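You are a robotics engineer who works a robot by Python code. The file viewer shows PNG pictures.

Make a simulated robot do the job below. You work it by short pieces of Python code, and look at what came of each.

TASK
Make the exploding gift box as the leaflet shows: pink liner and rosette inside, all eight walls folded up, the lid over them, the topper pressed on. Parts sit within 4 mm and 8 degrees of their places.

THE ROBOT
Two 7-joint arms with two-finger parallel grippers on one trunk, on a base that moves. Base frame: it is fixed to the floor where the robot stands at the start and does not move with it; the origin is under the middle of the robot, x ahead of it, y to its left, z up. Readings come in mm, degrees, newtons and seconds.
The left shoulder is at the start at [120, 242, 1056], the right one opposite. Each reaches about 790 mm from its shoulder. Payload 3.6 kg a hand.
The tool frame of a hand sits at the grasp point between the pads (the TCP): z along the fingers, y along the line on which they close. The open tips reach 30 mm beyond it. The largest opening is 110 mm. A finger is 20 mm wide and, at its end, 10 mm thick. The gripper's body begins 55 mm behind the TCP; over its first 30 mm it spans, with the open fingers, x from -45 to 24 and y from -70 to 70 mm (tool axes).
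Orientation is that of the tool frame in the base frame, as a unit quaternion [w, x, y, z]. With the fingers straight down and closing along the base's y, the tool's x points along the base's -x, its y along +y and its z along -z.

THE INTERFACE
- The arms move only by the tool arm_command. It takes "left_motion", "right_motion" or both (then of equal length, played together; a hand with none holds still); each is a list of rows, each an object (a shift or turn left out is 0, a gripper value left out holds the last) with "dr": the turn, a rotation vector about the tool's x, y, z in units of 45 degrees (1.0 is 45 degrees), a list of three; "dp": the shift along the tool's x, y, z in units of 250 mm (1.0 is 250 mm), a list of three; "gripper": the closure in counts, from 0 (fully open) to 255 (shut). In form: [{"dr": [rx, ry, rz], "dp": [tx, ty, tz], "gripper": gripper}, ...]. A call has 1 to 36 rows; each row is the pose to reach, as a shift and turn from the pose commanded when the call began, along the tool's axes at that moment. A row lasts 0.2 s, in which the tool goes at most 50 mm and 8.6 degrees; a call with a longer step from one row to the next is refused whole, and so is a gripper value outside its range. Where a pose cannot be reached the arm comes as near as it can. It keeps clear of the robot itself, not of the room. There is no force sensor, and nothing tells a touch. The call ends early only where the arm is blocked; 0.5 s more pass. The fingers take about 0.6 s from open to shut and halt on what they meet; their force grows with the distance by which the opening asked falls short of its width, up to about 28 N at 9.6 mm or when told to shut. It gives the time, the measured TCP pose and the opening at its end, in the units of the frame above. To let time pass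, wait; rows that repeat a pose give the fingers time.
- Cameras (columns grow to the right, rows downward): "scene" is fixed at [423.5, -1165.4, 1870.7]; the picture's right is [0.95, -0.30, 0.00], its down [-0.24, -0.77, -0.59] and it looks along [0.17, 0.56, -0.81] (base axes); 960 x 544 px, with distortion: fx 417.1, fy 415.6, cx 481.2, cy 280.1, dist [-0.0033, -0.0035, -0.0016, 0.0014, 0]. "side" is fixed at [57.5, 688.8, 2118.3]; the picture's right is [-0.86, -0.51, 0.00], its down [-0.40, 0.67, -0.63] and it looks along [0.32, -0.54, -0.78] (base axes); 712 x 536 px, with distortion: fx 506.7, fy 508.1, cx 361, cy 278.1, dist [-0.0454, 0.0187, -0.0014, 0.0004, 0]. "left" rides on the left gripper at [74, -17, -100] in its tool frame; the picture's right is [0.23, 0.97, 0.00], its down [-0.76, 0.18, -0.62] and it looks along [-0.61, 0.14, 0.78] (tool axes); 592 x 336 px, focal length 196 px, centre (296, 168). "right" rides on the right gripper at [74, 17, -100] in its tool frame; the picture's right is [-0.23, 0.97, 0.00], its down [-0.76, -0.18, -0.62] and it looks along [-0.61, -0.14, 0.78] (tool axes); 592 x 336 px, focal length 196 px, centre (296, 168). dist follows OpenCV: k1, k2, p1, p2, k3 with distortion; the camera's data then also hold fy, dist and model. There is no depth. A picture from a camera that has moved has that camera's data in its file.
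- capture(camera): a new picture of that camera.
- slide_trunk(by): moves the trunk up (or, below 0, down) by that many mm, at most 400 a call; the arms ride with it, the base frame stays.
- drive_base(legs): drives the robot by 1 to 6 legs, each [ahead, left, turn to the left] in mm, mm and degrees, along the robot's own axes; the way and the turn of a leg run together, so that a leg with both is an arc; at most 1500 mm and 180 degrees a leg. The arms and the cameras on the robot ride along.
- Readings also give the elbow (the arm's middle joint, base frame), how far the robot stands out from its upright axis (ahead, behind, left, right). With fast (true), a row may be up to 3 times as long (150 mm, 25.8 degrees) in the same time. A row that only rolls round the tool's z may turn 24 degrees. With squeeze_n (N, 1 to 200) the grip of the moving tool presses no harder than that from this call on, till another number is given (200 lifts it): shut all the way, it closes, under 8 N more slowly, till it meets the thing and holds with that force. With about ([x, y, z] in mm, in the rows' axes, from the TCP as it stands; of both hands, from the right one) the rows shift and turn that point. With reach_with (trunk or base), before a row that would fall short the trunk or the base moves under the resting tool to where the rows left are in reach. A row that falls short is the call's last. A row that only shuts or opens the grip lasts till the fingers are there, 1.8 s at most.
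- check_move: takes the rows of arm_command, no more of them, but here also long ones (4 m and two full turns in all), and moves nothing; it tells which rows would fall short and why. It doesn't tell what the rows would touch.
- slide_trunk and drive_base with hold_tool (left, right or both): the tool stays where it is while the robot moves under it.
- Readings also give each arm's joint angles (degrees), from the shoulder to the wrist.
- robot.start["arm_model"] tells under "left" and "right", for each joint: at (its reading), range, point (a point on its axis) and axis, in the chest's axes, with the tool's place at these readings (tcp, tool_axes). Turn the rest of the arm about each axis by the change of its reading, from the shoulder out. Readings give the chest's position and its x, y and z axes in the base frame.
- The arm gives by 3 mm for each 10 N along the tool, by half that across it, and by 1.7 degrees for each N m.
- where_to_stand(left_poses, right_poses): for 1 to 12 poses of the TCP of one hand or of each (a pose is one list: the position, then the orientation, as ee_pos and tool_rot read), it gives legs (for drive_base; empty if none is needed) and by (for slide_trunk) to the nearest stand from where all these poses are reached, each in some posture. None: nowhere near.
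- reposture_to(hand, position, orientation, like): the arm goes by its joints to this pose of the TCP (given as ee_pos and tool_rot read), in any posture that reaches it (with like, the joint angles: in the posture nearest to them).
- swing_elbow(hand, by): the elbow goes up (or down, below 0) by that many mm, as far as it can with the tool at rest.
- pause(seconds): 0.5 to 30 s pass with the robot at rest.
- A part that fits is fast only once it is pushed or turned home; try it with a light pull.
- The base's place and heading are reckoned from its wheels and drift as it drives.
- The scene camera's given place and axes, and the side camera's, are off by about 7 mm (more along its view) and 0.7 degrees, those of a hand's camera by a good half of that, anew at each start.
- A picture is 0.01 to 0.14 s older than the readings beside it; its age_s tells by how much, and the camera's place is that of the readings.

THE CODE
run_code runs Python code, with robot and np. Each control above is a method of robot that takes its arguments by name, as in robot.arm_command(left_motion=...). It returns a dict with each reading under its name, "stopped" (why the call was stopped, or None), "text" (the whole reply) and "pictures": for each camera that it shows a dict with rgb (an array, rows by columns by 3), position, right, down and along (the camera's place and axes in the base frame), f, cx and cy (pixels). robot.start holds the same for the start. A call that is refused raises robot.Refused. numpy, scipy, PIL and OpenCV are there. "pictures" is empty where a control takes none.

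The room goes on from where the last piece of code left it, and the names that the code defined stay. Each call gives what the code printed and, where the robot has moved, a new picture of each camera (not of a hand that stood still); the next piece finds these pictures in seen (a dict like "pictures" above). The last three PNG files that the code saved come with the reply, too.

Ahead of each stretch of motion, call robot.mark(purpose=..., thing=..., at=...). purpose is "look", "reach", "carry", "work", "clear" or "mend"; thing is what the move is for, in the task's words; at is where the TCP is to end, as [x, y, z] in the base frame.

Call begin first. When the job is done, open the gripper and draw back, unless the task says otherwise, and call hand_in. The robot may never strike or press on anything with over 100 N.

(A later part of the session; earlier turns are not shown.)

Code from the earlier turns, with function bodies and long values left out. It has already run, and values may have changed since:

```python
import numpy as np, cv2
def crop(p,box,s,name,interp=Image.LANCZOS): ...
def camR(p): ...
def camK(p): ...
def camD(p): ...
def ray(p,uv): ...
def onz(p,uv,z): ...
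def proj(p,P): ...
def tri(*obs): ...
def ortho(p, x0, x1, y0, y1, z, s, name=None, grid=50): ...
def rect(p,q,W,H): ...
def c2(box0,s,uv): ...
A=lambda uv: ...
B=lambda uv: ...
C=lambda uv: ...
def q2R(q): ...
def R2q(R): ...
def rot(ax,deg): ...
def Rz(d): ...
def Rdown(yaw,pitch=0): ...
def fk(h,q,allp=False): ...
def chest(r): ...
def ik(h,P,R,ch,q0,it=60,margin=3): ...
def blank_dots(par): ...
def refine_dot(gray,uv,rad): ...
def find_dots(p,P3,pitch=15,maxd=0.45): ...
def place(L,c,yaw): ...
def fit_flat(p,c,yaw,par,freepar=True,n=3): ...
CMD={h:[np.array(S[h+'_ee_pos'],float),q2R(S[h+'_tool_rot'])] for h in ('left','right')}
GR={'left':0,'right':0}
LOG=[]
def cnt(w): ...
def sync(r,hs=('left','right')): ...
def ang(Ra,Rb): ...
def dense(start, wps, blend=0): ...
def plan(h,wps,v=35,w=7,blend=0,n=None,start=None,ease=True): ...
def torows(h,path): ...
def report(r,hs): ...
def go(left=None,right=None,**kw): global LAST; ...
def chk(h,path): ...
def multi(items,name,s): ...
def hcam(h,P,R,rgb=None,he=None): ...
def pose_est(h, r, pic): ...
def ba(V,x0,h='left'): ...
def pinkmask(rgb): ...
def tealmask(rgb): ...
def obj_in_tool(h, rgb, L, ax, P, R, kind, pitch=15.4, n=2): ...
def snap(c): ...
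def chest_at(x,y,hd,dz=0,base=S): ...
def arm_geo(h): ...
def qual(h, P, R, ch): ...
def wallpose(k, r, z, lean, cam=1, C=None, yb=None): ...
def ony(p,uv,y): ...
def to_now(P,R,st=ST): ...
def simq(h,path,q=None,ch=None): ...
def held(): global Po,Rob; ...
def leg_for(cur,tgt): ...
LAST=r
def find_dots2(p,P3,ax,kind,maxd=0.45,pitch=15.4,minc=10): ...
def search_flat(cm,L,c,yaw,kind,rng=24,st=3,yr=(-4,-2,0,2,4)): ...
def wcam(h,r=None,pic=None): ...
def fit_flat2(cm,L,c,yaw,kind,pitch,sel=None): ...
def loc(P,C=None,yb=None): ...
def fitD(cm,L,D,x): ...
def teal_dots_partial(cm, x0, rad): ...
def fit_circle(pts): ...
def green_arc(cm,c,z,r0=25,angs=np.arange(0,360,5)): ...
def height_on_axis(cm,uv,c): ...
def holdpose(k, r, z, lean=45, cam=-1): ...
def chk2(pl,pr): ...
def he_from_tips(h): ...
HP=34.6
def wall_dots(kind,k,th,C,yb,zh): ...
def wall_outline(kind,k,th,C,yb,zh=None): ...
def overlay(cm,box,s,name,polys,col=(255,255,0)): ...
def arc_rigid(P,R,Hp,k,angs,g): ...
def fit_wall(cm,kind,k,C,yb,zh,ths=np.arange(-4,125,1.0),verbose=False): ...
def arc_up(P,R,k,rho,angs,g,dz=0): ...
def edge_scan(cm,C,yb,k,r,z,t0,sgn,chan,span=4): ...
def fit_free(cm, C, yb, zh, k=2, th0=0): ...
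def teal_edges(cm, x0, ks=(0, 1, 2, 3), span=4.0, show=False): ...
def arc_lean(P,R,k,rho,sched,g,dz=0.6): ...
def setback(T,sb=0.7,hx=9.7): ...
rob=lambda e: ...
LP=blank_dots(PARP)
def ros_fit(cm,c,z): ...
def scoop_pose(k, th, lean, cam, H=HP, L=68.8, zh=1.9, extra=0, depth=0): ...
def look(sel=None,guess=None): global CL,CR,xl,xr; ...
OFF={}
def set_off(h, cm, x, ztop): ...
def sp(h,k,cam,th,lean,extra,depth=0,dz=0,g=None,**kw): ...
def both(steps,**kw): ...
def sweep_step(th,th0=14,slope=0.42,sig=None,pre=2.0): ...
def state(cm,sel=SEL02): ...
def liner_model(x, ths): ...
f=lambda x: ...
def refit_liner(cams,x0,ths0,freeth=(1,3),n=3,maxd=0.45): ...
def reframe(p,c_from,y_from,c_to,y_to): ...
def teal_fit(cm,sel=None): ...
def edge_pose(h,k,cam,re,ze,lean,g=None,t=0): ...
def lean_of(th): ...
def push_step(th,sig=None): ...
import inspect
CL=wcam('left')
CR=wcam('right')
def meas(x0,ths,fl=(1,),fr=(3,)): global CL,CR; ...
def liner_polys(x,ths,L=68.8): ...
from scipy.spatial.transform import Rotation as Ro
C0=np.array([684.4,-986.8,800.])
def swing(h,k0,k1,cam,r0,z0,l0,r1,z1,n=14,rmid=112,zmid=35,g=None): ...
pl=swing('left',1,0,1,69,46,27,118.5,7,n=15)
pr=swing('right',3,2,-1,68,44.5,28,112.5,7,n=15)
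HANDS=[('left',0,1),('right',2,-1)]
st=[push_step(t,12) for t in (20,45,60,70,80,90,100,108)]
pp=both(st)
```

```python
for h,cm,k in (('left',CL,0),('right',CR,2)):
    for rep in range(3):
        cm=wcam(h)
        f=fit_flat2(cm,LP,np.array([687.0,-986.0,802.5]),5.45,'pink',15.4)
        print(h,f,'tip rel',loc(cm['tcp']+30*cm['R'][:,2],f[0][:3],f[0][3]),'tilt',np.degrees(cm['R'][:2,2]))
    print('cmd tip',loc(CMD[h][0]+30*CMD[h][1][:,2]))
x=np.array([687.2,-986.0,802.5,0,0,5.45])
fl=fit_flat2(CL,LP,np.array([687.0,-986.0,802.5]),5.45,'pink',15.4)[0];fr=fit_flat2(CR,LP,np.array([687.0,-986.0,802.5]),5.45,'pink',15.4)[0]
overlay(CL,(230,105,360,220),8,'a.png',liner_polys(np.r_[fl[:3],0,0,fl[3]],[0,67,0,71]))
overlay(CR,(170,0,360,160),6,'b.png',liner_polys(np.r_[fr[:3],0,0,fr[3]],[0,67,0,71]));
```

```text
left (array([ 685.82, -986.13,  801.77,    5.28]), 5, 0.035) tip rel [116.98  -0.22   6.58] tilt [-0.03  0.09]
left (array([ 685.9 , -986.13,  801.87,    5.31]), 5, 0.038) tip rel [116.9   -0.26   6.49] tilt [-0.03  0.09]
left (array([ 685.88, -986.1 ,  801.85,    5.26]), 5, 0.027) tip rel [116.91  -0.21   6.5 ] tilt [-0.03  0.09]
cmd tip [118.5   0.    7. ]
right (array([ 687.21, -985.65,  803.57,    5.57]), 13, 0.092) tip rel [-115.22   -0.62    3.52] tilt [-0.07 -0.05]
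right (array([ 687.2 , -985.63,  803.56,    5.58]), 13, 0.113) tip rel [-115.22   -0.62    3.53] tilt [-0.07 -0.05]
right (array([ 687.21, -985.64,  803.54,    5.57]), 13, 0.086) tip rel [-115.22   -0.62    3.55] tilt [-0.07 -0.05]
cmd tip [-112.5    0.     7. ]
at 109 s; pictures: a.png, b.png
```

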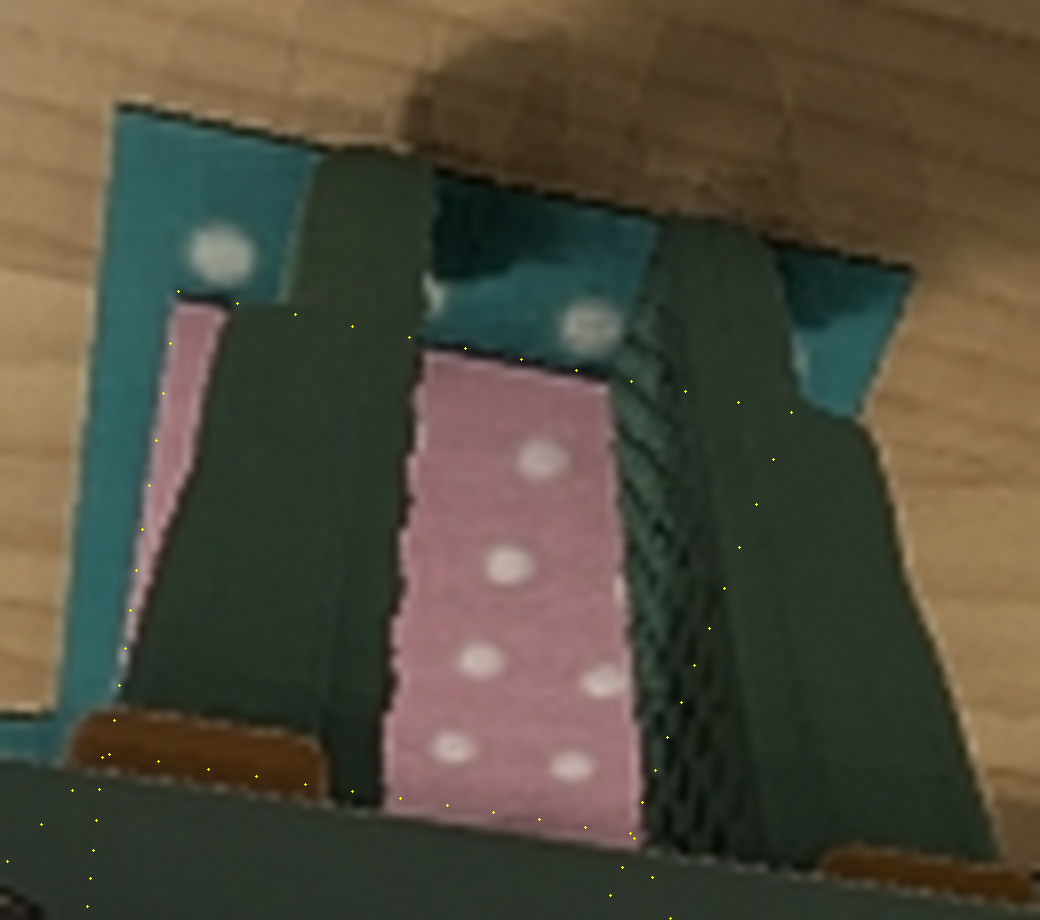

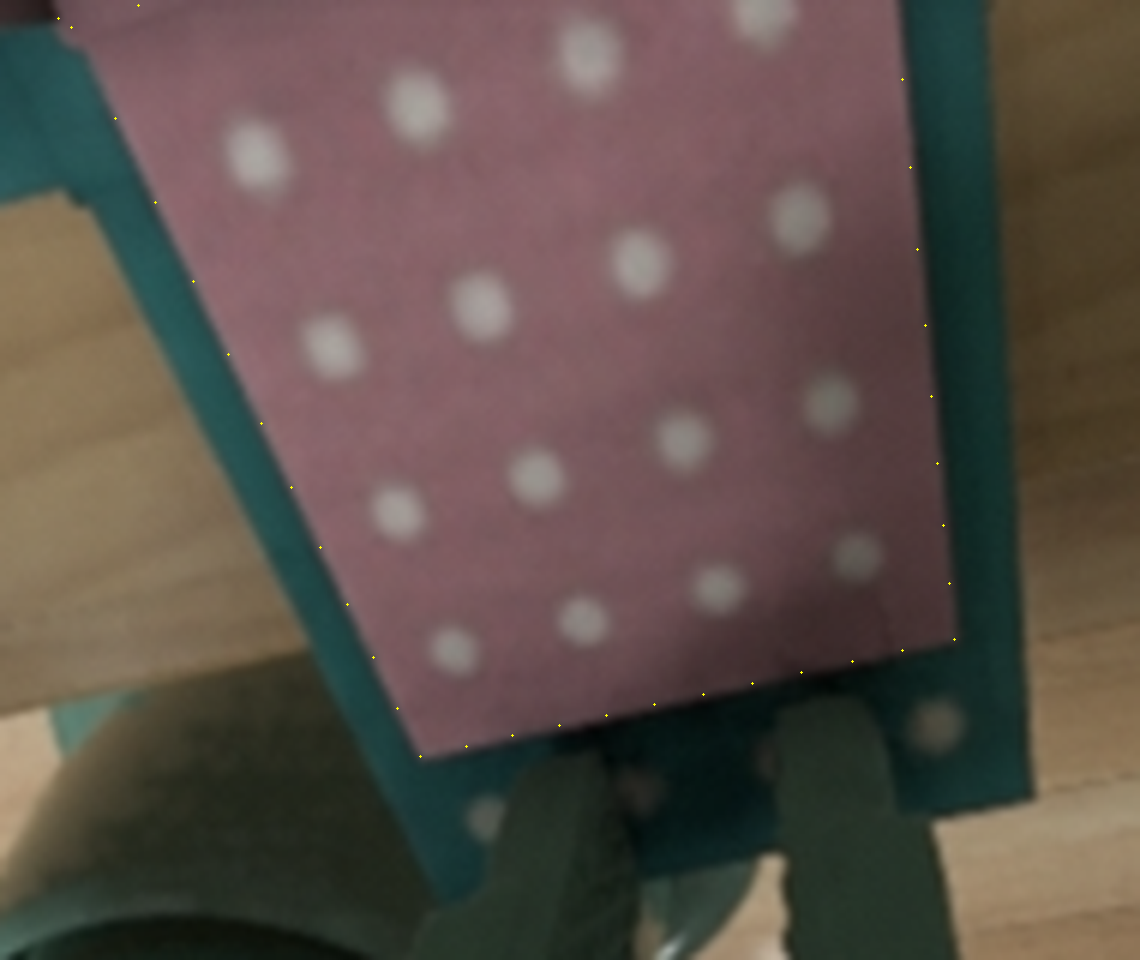

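```python
CT=C0.copy();C0=np.array([687.2,-986.0,800.]);YB=5.45
fl2=np.array([686.2,-986.1,802.1,5.4])
set_off('left',CL,fl2,2.5);set_off('right',CR,fr,2.5)
def scoop_rows(dzs,ex=1.6,**kw):
    out={}
    for h,k,cam in HANDS:
        d=dzs[h]
        S=[(0,0,-1.5,0,1.5),(0,0,-1.0,0,d),(0,0,-1.0,0,d),(0,0,ex,0,d*0.8),(0,0,ex,0,d*0.8),(0,0,ex,0,0.2),(1.5,0,ex),(3,0,ex),(5,0,ex+.1),(8,0,ex+.2),(11,0,ex+.2),(14,0,ex+.2)]
        out[h]=[sp(h,k,cam,*s,**kw) for s in S]
    return out
pp=scoop_rows({'left':-1.0,'right':-0.35})
robot.mark(purpose='work',thing='pink liner walls',at=[float(v) for v in pp['left'][-1][0]])
r=go(**pp)
meas([687.2,-986.0,802.6,0,0,5.45],[14,67,14,71],fl=(0,),fr=(2,))
```

```text
left off [-0.98  0.14 -1.75]
right off [-0.14 -0.2   0.91]
left t 112.0 pos [ 796.6 -974.9  847. ] err [1.42 0.56 1.23] rot err [ 0.13 -0.34  0.05] w 19.7 q [99.9, 14.0, -83.7, 77.2, 120.2, -114.2, -44.5]
right t 112.0 pos [ 577.7 -994.3  848.1] err [-0.4   2.29 -0.33] rot err [-0.02  0.34 -0.18] w 19.8 q [108.5, 28.7, -95.9, 124.6, -123.0, 102.7, 28.8]
tip [109.48   0.66  17.44]
tip [-110.69    1.28   18.11]
liner [ 680.16 -986.65  797.46    0.42    0.41    4.77] walls [14.01 67.   14.   71.  ] n [4, 0, 0, 0] res 0.01
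[-7.07  0.03 -2.54]
liner [ 686.96 -985.02  802.96   -0.42    0.79    5.56] walls [14.  67.  14.4 71. ] n [0, 0, 14, 0] res 0.06
[-0.14  1.    2.96]
at 112 s; pictures: scene, right, left, side, both.png
```

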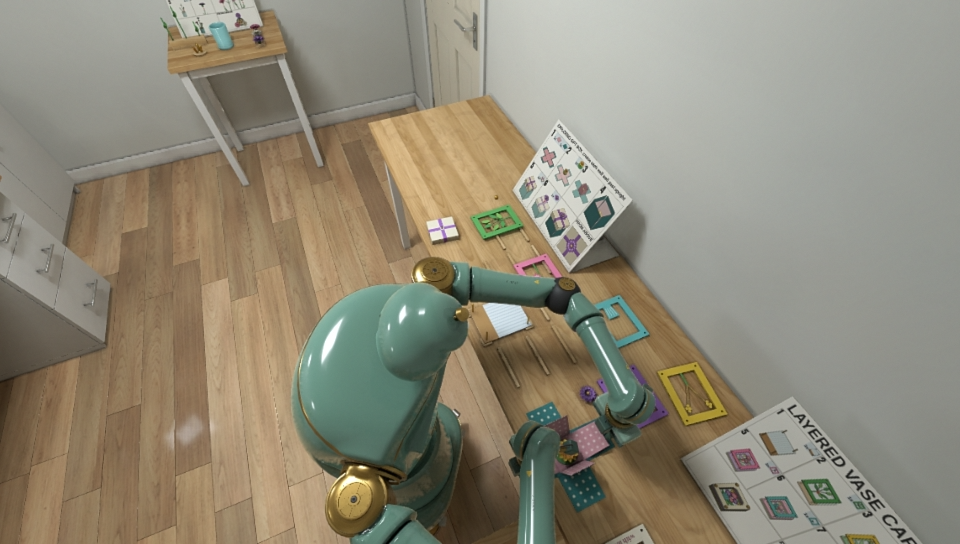

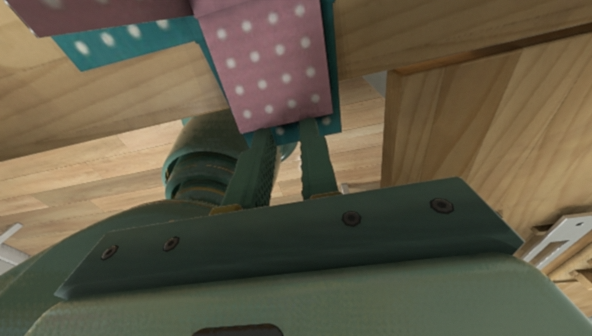

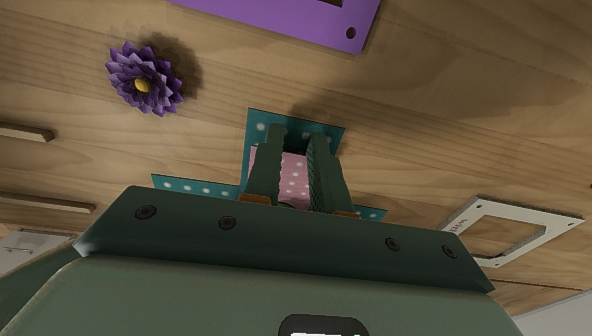

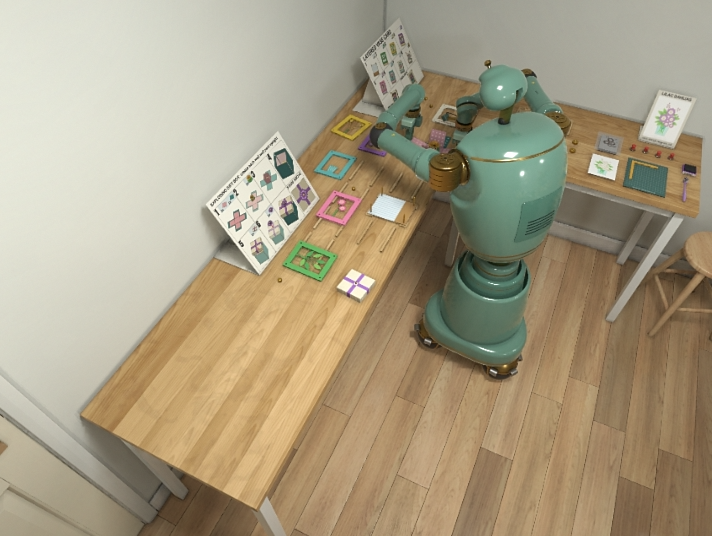

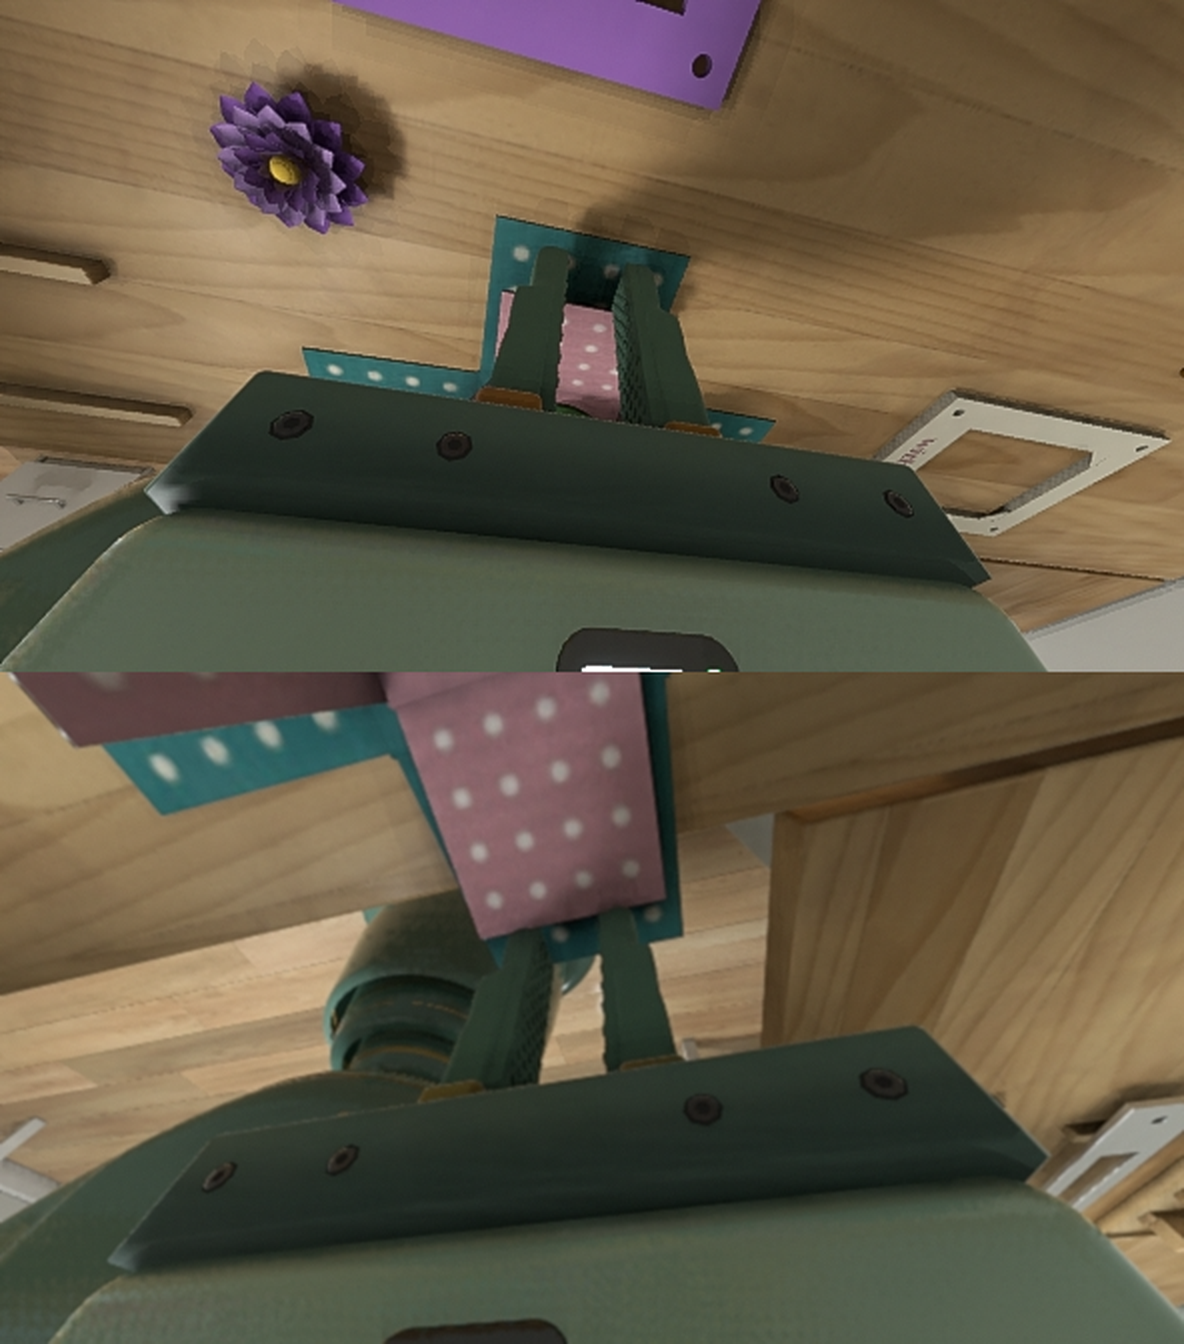

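```python
x=np.array([687.2,-986.0,802.5,0,0,5.45])
overlay(CL,(230,95,360,220),8,'a.png',liner_polys(x,[15,67,14,71])+liner_polys(x,[0,67,14,71])[:1])
print(teal_fit(CL),teal_edges(CL,[684.4,-986.8,801.25,5.6]),teal_edges(CR,[684.4,-986.8,801.25,5.6]))
print(fit_wall(CL,'pink',0,C0,YB,802.5))
```

```text
(array([ 682.6 , -985.96,  801.98,    5.6 ]), 6, 0.036) (array([ 684.32, -985.99,  801.25,    5.59]), 17, np.float64(-0.12), 0.14) (array([ 683.  , -985.29,  801.25,    6.04]), 26, np.float64(-0.4), 0.05)
(np.float64(17.1), 4, 0.58)
at 112 s; pictures: a.png
```

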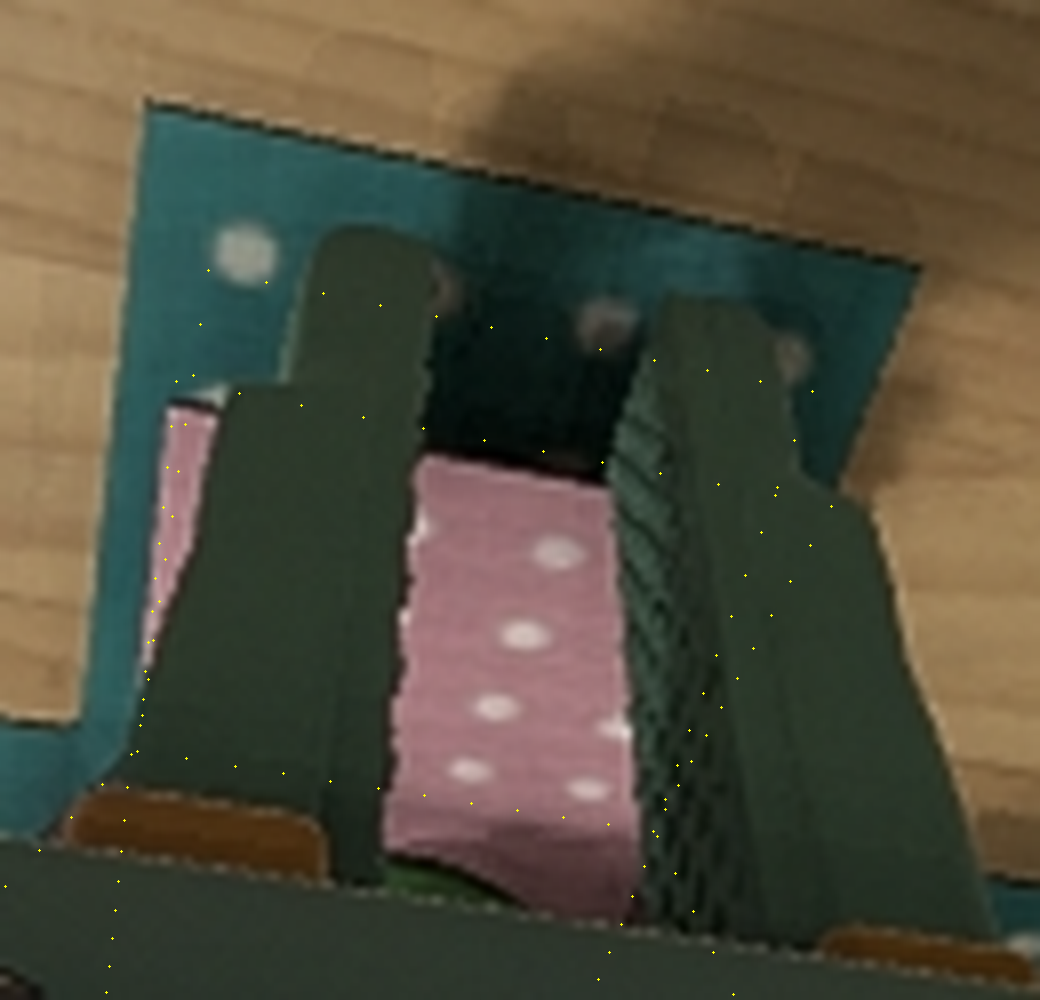

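```python
def up_step(th,pre=2.0,sig=None):
    a=float(np.interp(th,[14,28,70,80,90,105,120],[0,5,6,10,22,34,38]));s=float(np.interp(th,[25,45,60,75,90,110],[0,3,7,11,14,16])) if sig is None else sig
    p=pre*float(np.interp(th,[35,60],[1,0]))
    return (th,a,p,s) if th+a<90 else (th,a,s,0)
pp=both([up_step(t) for t in (18,22,27,33,40,48,56,64,72,80,85)])
print(chk2(pp['left'],pp['right']))
robot.mark(purpose='work',thing='pink liner walls',at=[float(v) for v in pp['left'][-1][0]])
r=go(**pp)
meas([687.2,-986.0,802.6,0,0,5.45],[85,67,85,71],fl=(1,3),fr=(0,1,3))
print(teal_fit(CL),teal_fit(CR))
```

```text
every row is in reach
left t 114.7 pos [ 744.7 -980.8  883.3] err [ 1.08 -0.42  1.45] rot err [0.1  0.12 0.21] w 19.7 q [101.6, 13.8, -80.8, 77.1, 138.3, -115.8, -42.0]
right t 114.7 pos [ 629.5 -991.5  884. ] err [-0.17  0.17 -0.51] rot err [-0.18 -0.12 -0.03] w 19.8 q [110.3, 29.2, -91.7, 125.0, -130.6, 96.7, 32.5]
tip [48.41  0.05 54.28]
tip [-49.51  -0.11  55.91]
liner [ 688.66 -985.52  803.81    0.63   -0.34    5.08] walls [85.   64.51 85.   72.24] n [5, 12, 5, 2] res 0.16
[1.5  0.34 3.81]
liner [ 686.71 -985.52  802.4    -0.14   -0.      5.59] walls [86.24 64.12 85.   70.79] n [4, 16, 6, 10] res 0.1
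[-0.45  0.52  2.4 ]
(array([ 682.08, -986.52,  801.78,    5.75]), 35, 0.079) (array([ 681.94, -986.2 ,  801.27,    5.87]), 12, 0.082)
at 115 s; pictures: scene, right, left, side, both.png
```

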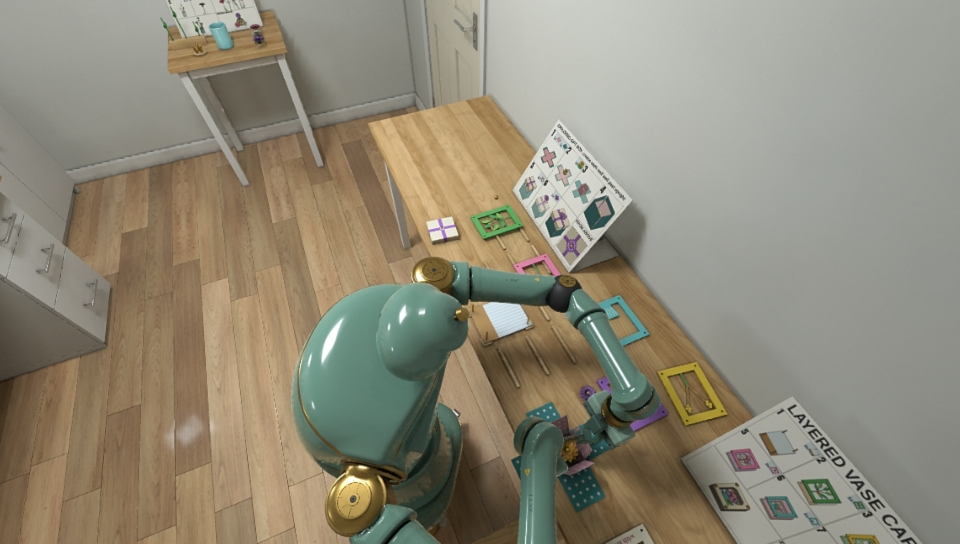

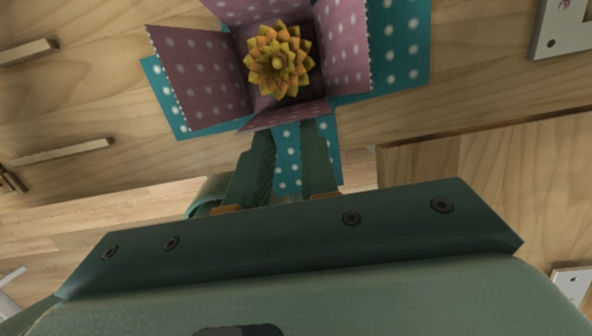

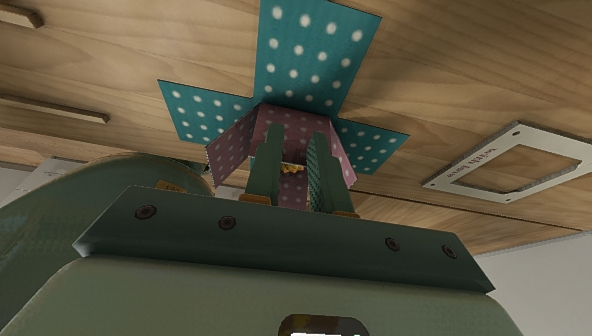

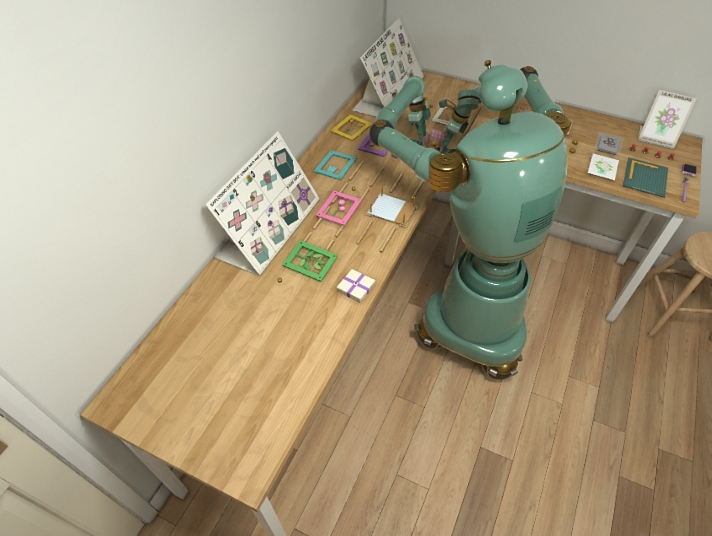

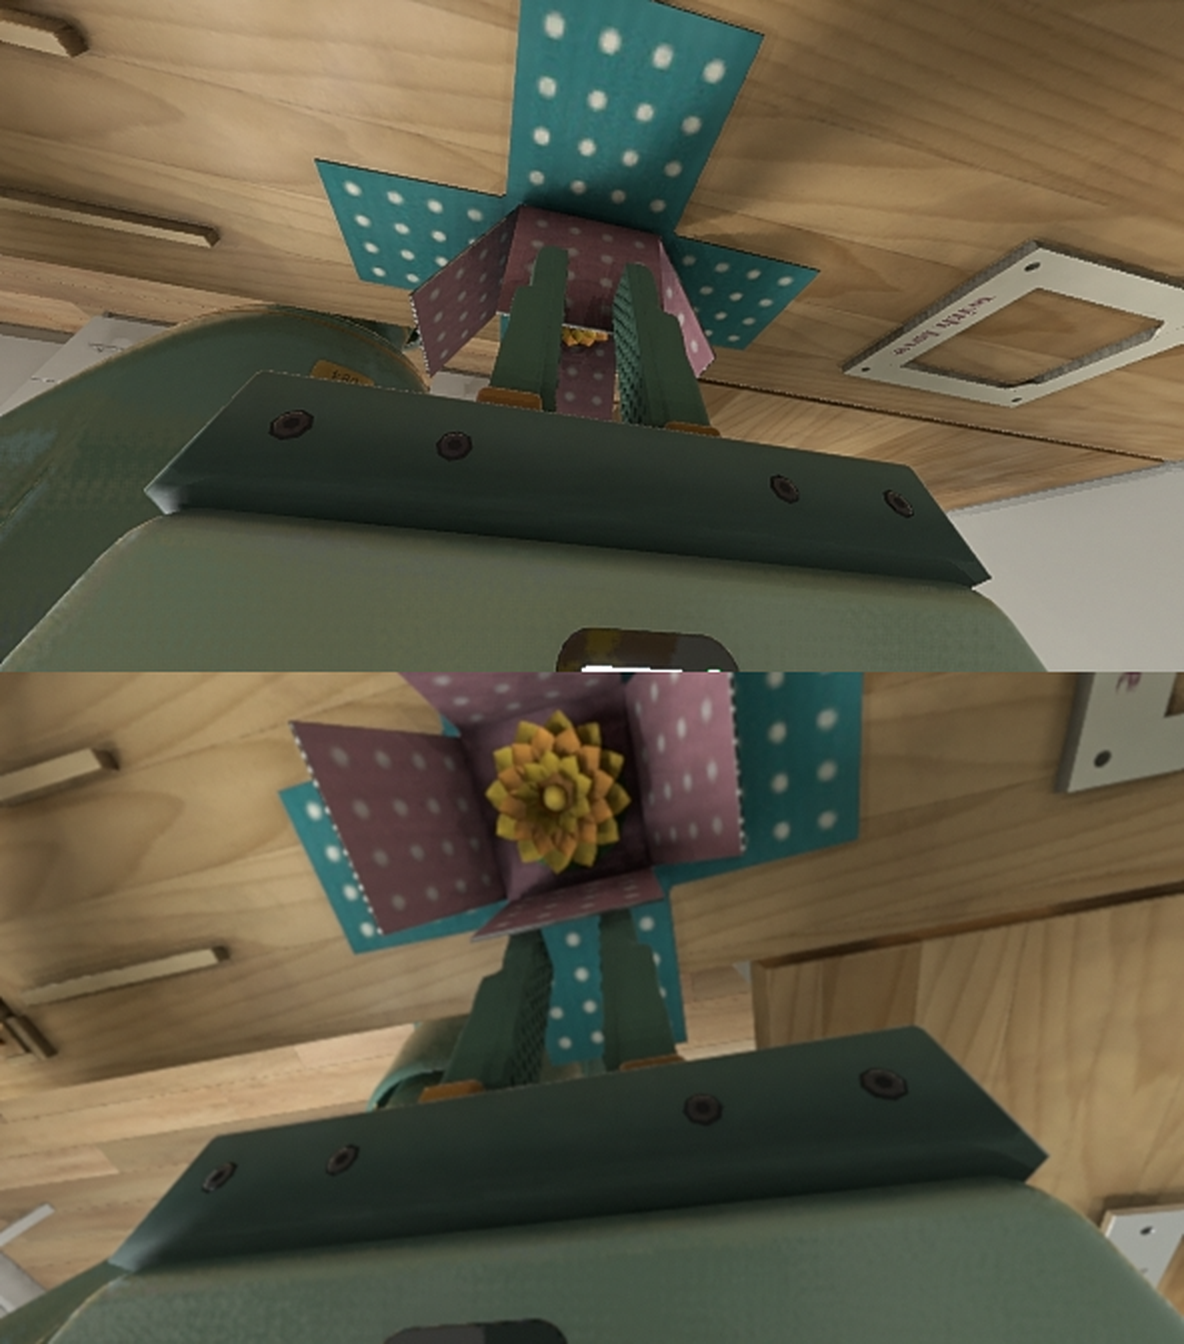

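```python
def wall_edge(th,lev,H=HP,zh=1.9,du=0):
    t=np.radians(th);return H+lev*np.cos(t)+0.6*np.sin(t)+du,zh+lev*np.sin(t)-0.6*np.cos(t)
def wp(h,k,cam,th,lev,lean,du=0,**kw):
    re,ze=wall_edge(th,lev,du=du,**kw);return edge_pose(h,k,cam,re,ze,lean)
pl=[wp('left',0,1,*s) for s in [(90,54.5,22),(95,54,26),(100,53,30),(104,52,33),(107,51.5,35,-1),(111,51,37,-2.5),(114,50.5,38,-4)]]
pr=[wp('right',2,-1,*s) for s in [(90,54.5,22),(95,54,26),(100,53,30),(104,52,33),(102,51.5,33,1),(98,51,33,2.5),(95,50.5,33,4)]]
print(chk2(pl,pr))
robot.mark(purpose='work',thing='pink liner walls',at=[float(v) for v in pl[-1][0]])
r=go(left=pl,right=pr)
meas([683.5,-986.0,802.6,0,0,5.45],[114,64.1,95,70.8],fl=(1,3),fr=(0,1,3))
print(teal_fit(CL),teal_fit(CR))
```

```text
every row is in reach
left t 116.7 pos [ 723.9 -982.2  865.3] err [1.12 0.17 1.11] rot err [-0.06  0.1   0.03] w 19.7 q [94.2, 12.9, -76.6, 67.5, 152.5, -117.2, -49.4]
right t 116.7 pos [ 627.9 -990.6  871. ] err [-0.16  1.22 -2.05] rot err [-0.21 -0.03  0.1 ] w 19.8 q [104.9, 34.9, -94.3, 136.2, -152.1, 89.6, 44.6]
tip [16.77 -0.05 41.98]
tip [-43.18   0.53  46.34]
liner [ 683.23 -985.99  803.03    0.51   -0.31    5.26] walls [114.    63.42  95.    71.71] n [8, 14, 2, 8] res 0.13
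[-3.96  0.38  3.03]
liner [ 683.65 -985.32  802.48    0.61   -0.03    5.6 ] walls [114.    63.26  95.    71.74] n [0, 11, 5, 10] res 0.09
[-3.47  1.01  2.48]
(array([ 679.46, -986.89,  801.82,    5.73]), 31, 0.12) (array([ 680.1 , -986.29,  801.43,    5.85]), 15, 0.044)
at 117 s; pictures: scene, right, left, side, both.png
```

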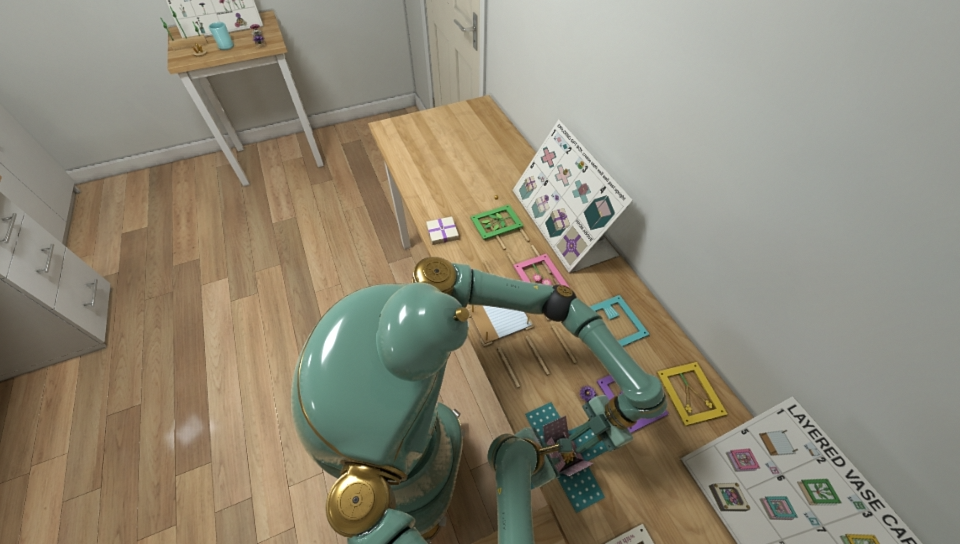

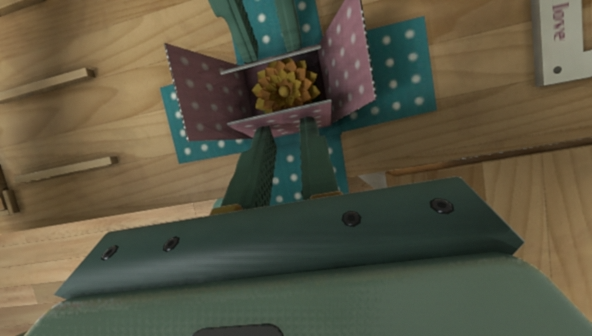

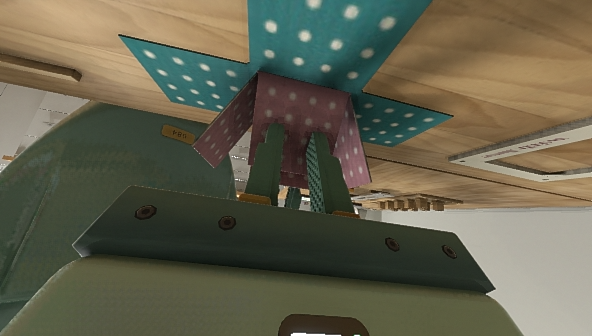

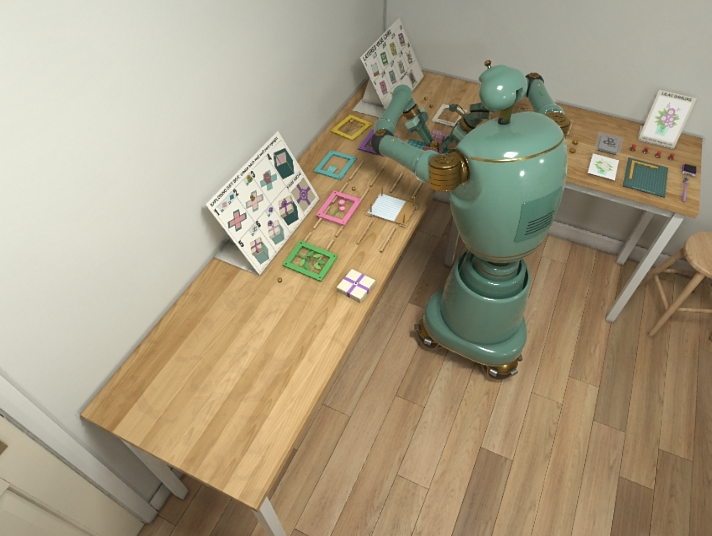

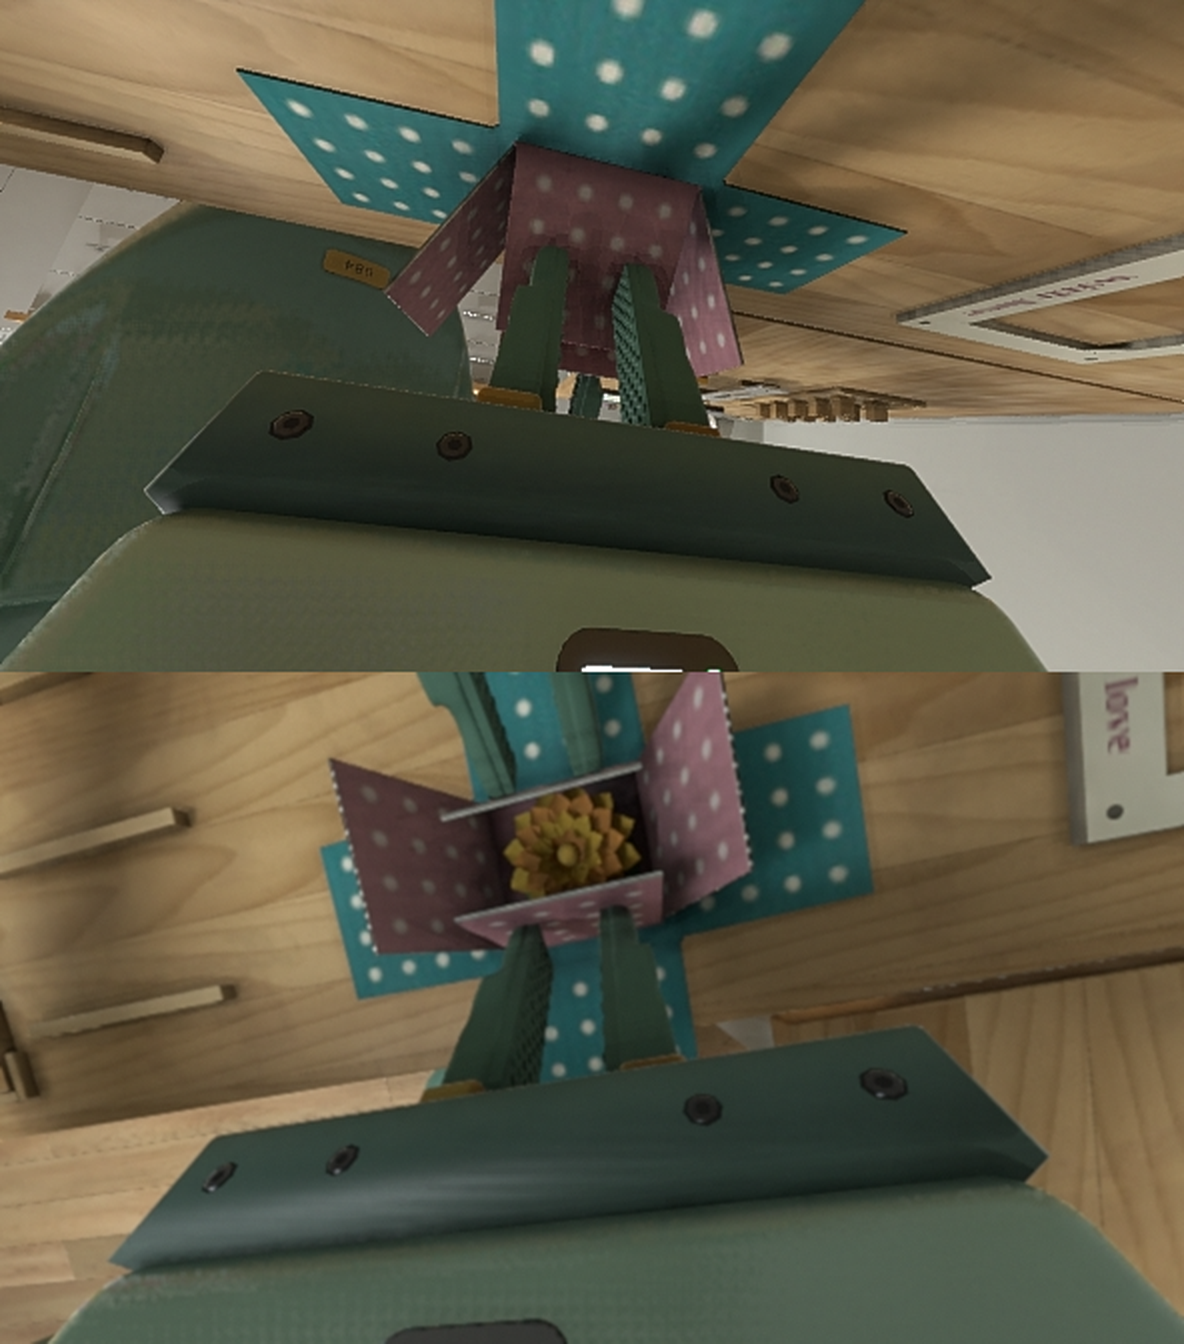

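```python
x,t=refit_liner([CR],[683.5,-986,802.6,0,0,5.5],[114,63.5,95,71.3],freeth=(1,3))
overlay(CR,(190,10,380,150),6,'a.png',liner_polys(x,t))
for z in (826,829,832): print(z,loc(onz(CR,(284.0,91.0),z),x[:3],x[5]))
```

```text
liner [ 683.65 -985.32  802.48    0.61   -0.03    5.6 ] walls [114.    63.26  95.    71.74] n [0, 11, 5, 10] res 0.09
826 [-4.34 -1.35 23.52]
829 [-5.23 -1.7  26.52]
832 [-6.13 -2.05 29.52]
at 117 s; pictures: a.png
```

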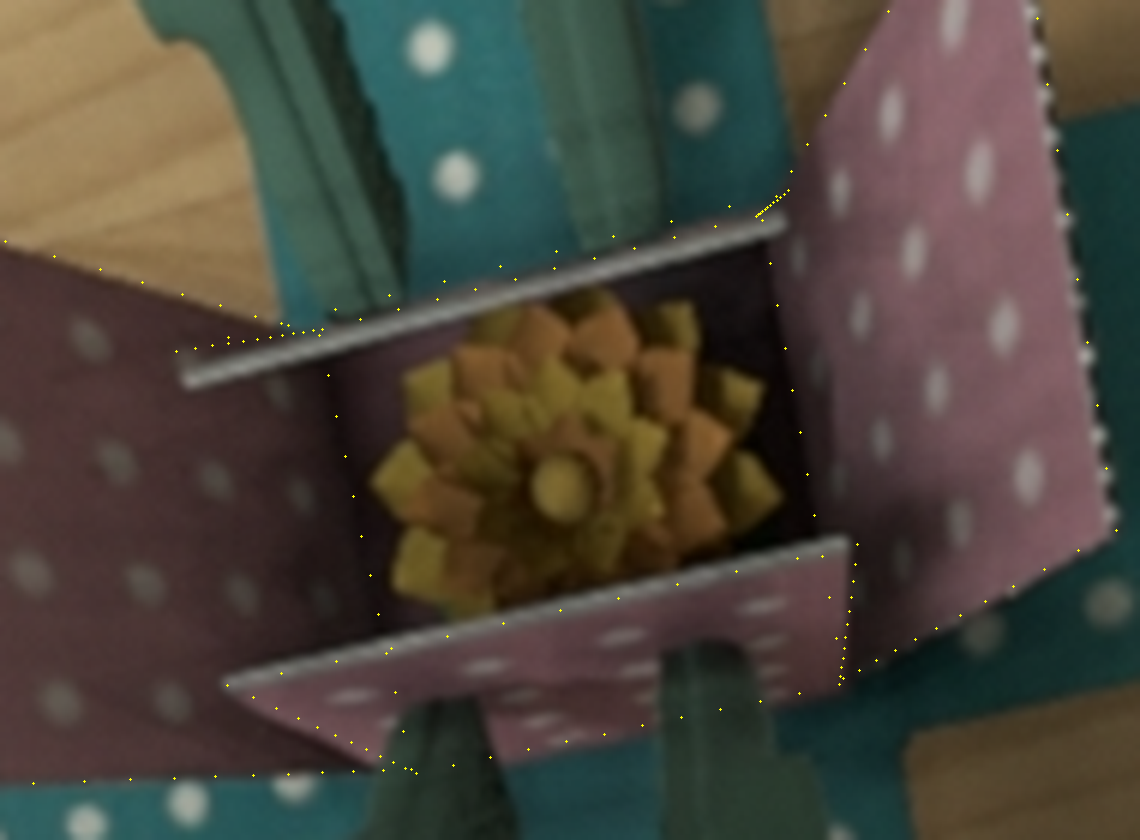

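```python
pl=[wp('left',0,1,*s) for s in [(109,51,37,-4),(104,51.5,35,-4),(103,51.5,35,-4),(99,52,33,-5.2),(95,52.5,31,-6.4),(91,53,29,-7.3),(89,53,28,-7.3)]]
pr=[wp('right',2,-1,*s) for s in [(100,50,33,4),(105,49.5,33,4),(107,49,33,4),(98,50,31,5.2),(88,51,28,6.4),(76,52,25,7.3),(64,53,22,7.3)]]
print(chk2(pl,pr))
robot.mark(purpose='work',thing='pink liner walls',at=[float(v) for v in pl[-1][0]])
r=go(left=pl,right=pr)
meas([680.5,-986.0,802.6,0,0,5.45],[91,63.5,72,71.3],fl=(1,3),fr=(0,1,2,3))
print(teal_fit(CL),teal_fit(CR))
```

```text
every row is in reach
left t 118.5 pos [ 737.5 -981.5  876.2] err [ 0.04 -0.53  1.14] rot err [0.19 0.05 0.06] w 19.7 q [98.1, 13.2, -78.2, 70.5, 146.5, -117.3, -46.5]
right t 118.5 pos [ 602.8 -994.4  874. ] err [ 1.25 -0.05 -0.36] rot err [-0.1  -0.17 -0.1 ] w 19.8 q [107.8, 34.4, -92.7, 135.3, -139.5, 94.8, 39.5]
tip [36.11 -0.98 49.63]
tip [-74.36  -0.08  46.84]
liner [ 680.67 -985.85  803.33    0.58   -0.03    5.36] walls [91.   63.8  72.   72.72] n [7, 14, 1, 4] res 0.12
[-6.49  0.77  3.33]
liner [ 680.41 -985.66  802.      1.26    0.22    5.71] walls [91.   62.57 74.02 71.92] n [0, 14, 8, 7] res 0.11
[-6.73  0.98  2.  ]
(array([ 679.68, -986.97,  801.56,    5.68]), 35, 0.108) (array([ 681.01, -986.74,  801.68,    5.82]), 9, 0.092)
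at 118 s; pictures: scene, right, left, side, both.png
```

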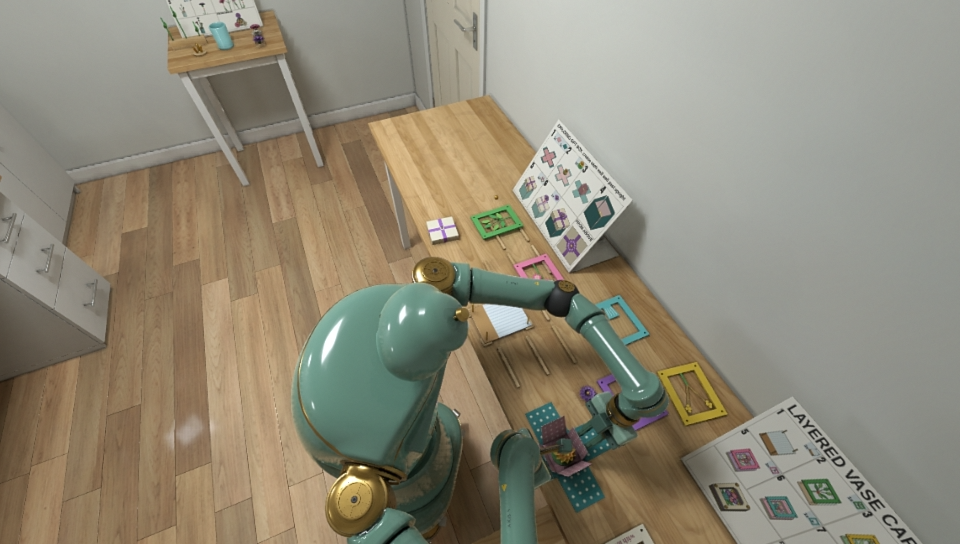

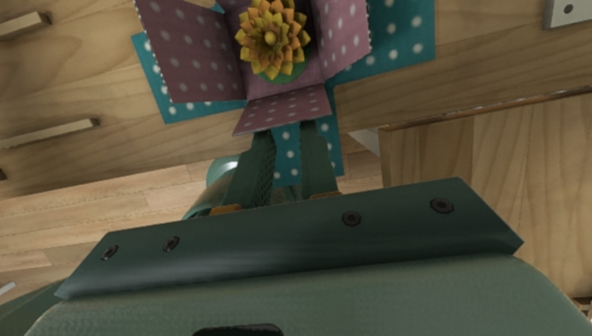

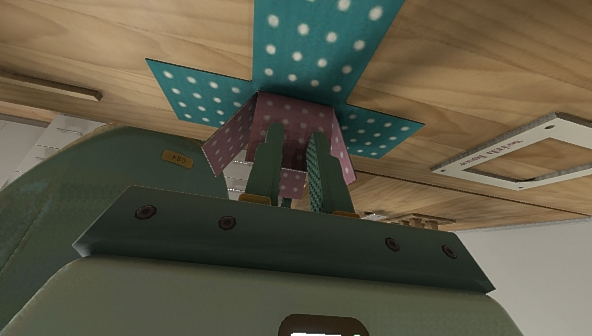

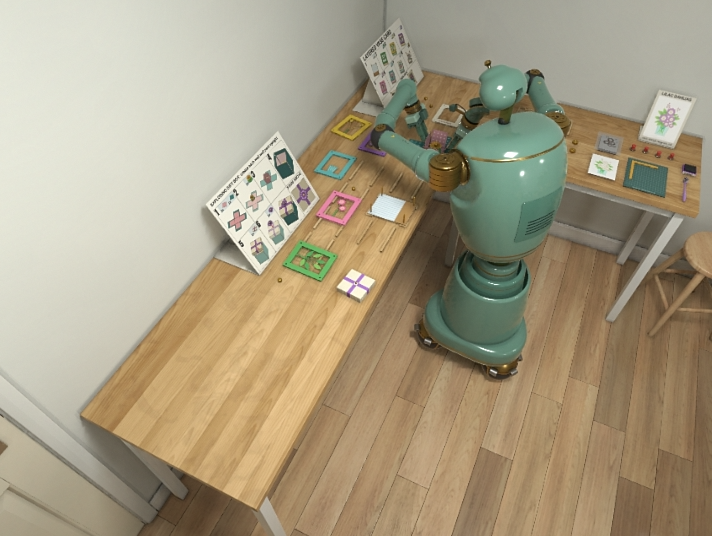

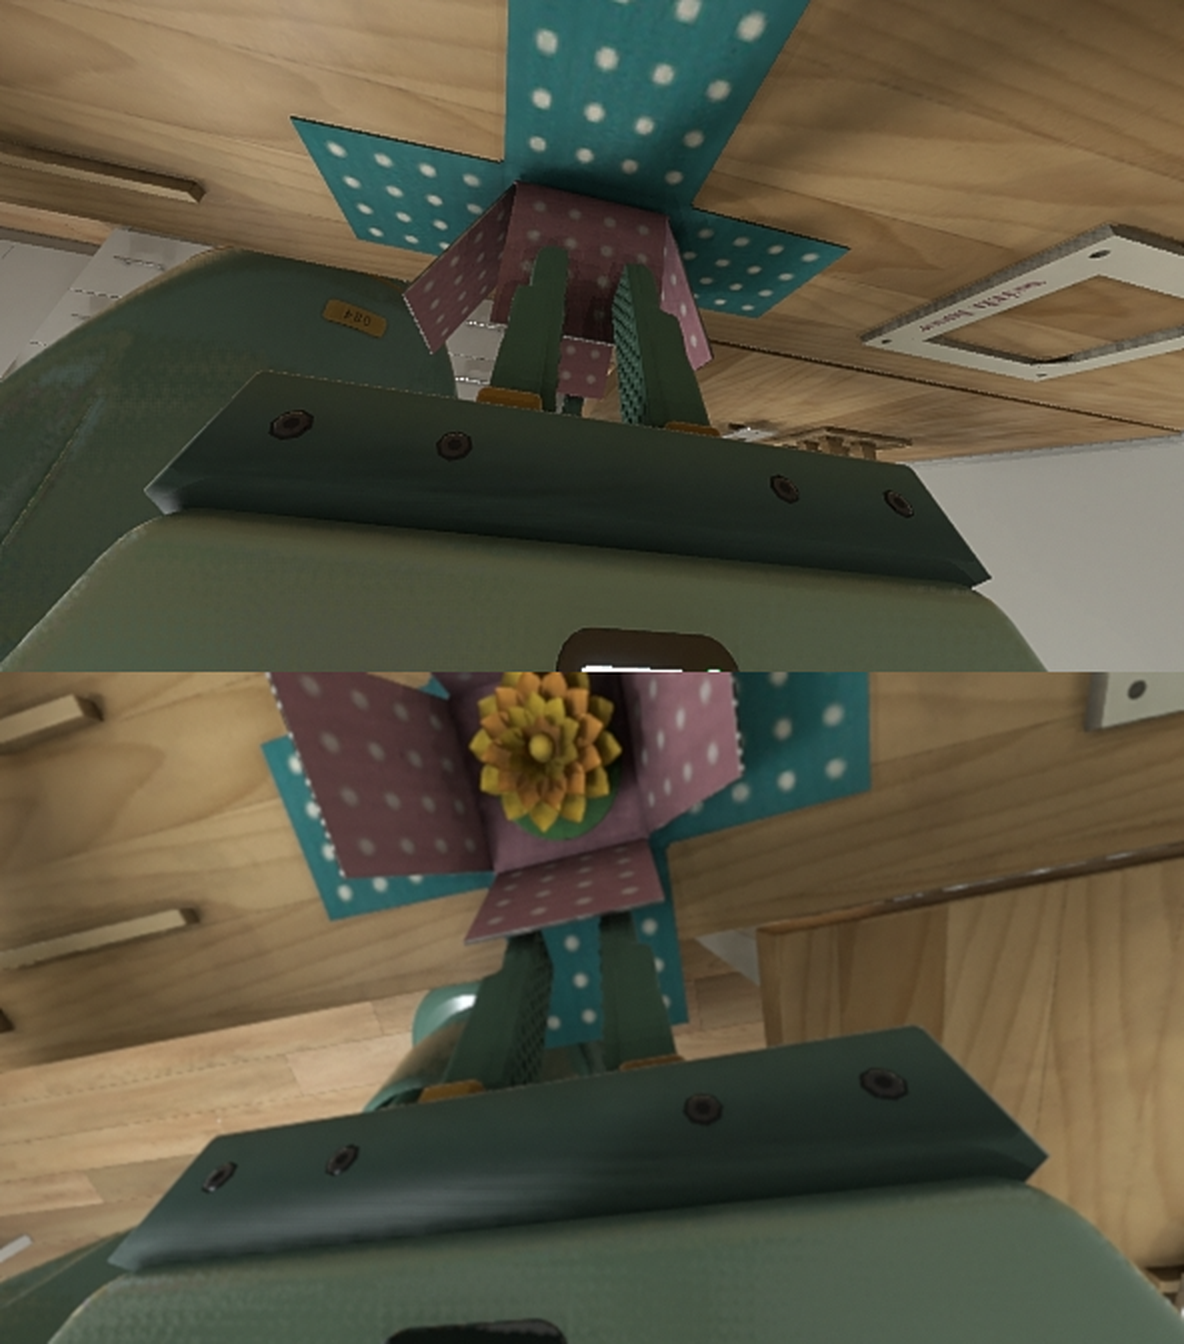

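```python
x,t=refit_liner([CR],[680.5,-985.8,802.6,0,0,5.5],[90,63.5,66,71.3],freeth=(1,2,3))
overlay(CR,(150,0,380,150),5,'a.png',liner_polys(x,t))
for z in (826,829,832): print(z,loc(onz(CR,(270.3,38.0),z),x[:3],x[5]))
xl,tl=refit_liner([CL],[680.5,-985.8,802.6,0,0,5.5],[90,63.5,t[2],71.3],freeth=(1,3))
overlay(CL,(190,70,380,220),6,'b.png',liner_polys(xl,tl));
print(ros_fit(CR,[680.5,-985.8],804))
```

```text
liner [ 680.06 -985.64  802.87    0.01    0.18    5.5 ] walls [90.   64.09 68.53 70.99] n [0, 14, 16, 7] res 0.13
826 [-0.07 -1.09 23.13]
829 [-1.07 -1.46 26.13]
832 [-2.06 -1.83 29.13]
liner [ 680.71 -985.78  803.44    0.42    0.07    5.33] walls [90.   64.09 68.53 72.55] n [7, 14, 1, 4] res 0.13
None
at 118 s; pictures: a.png, b.png
```

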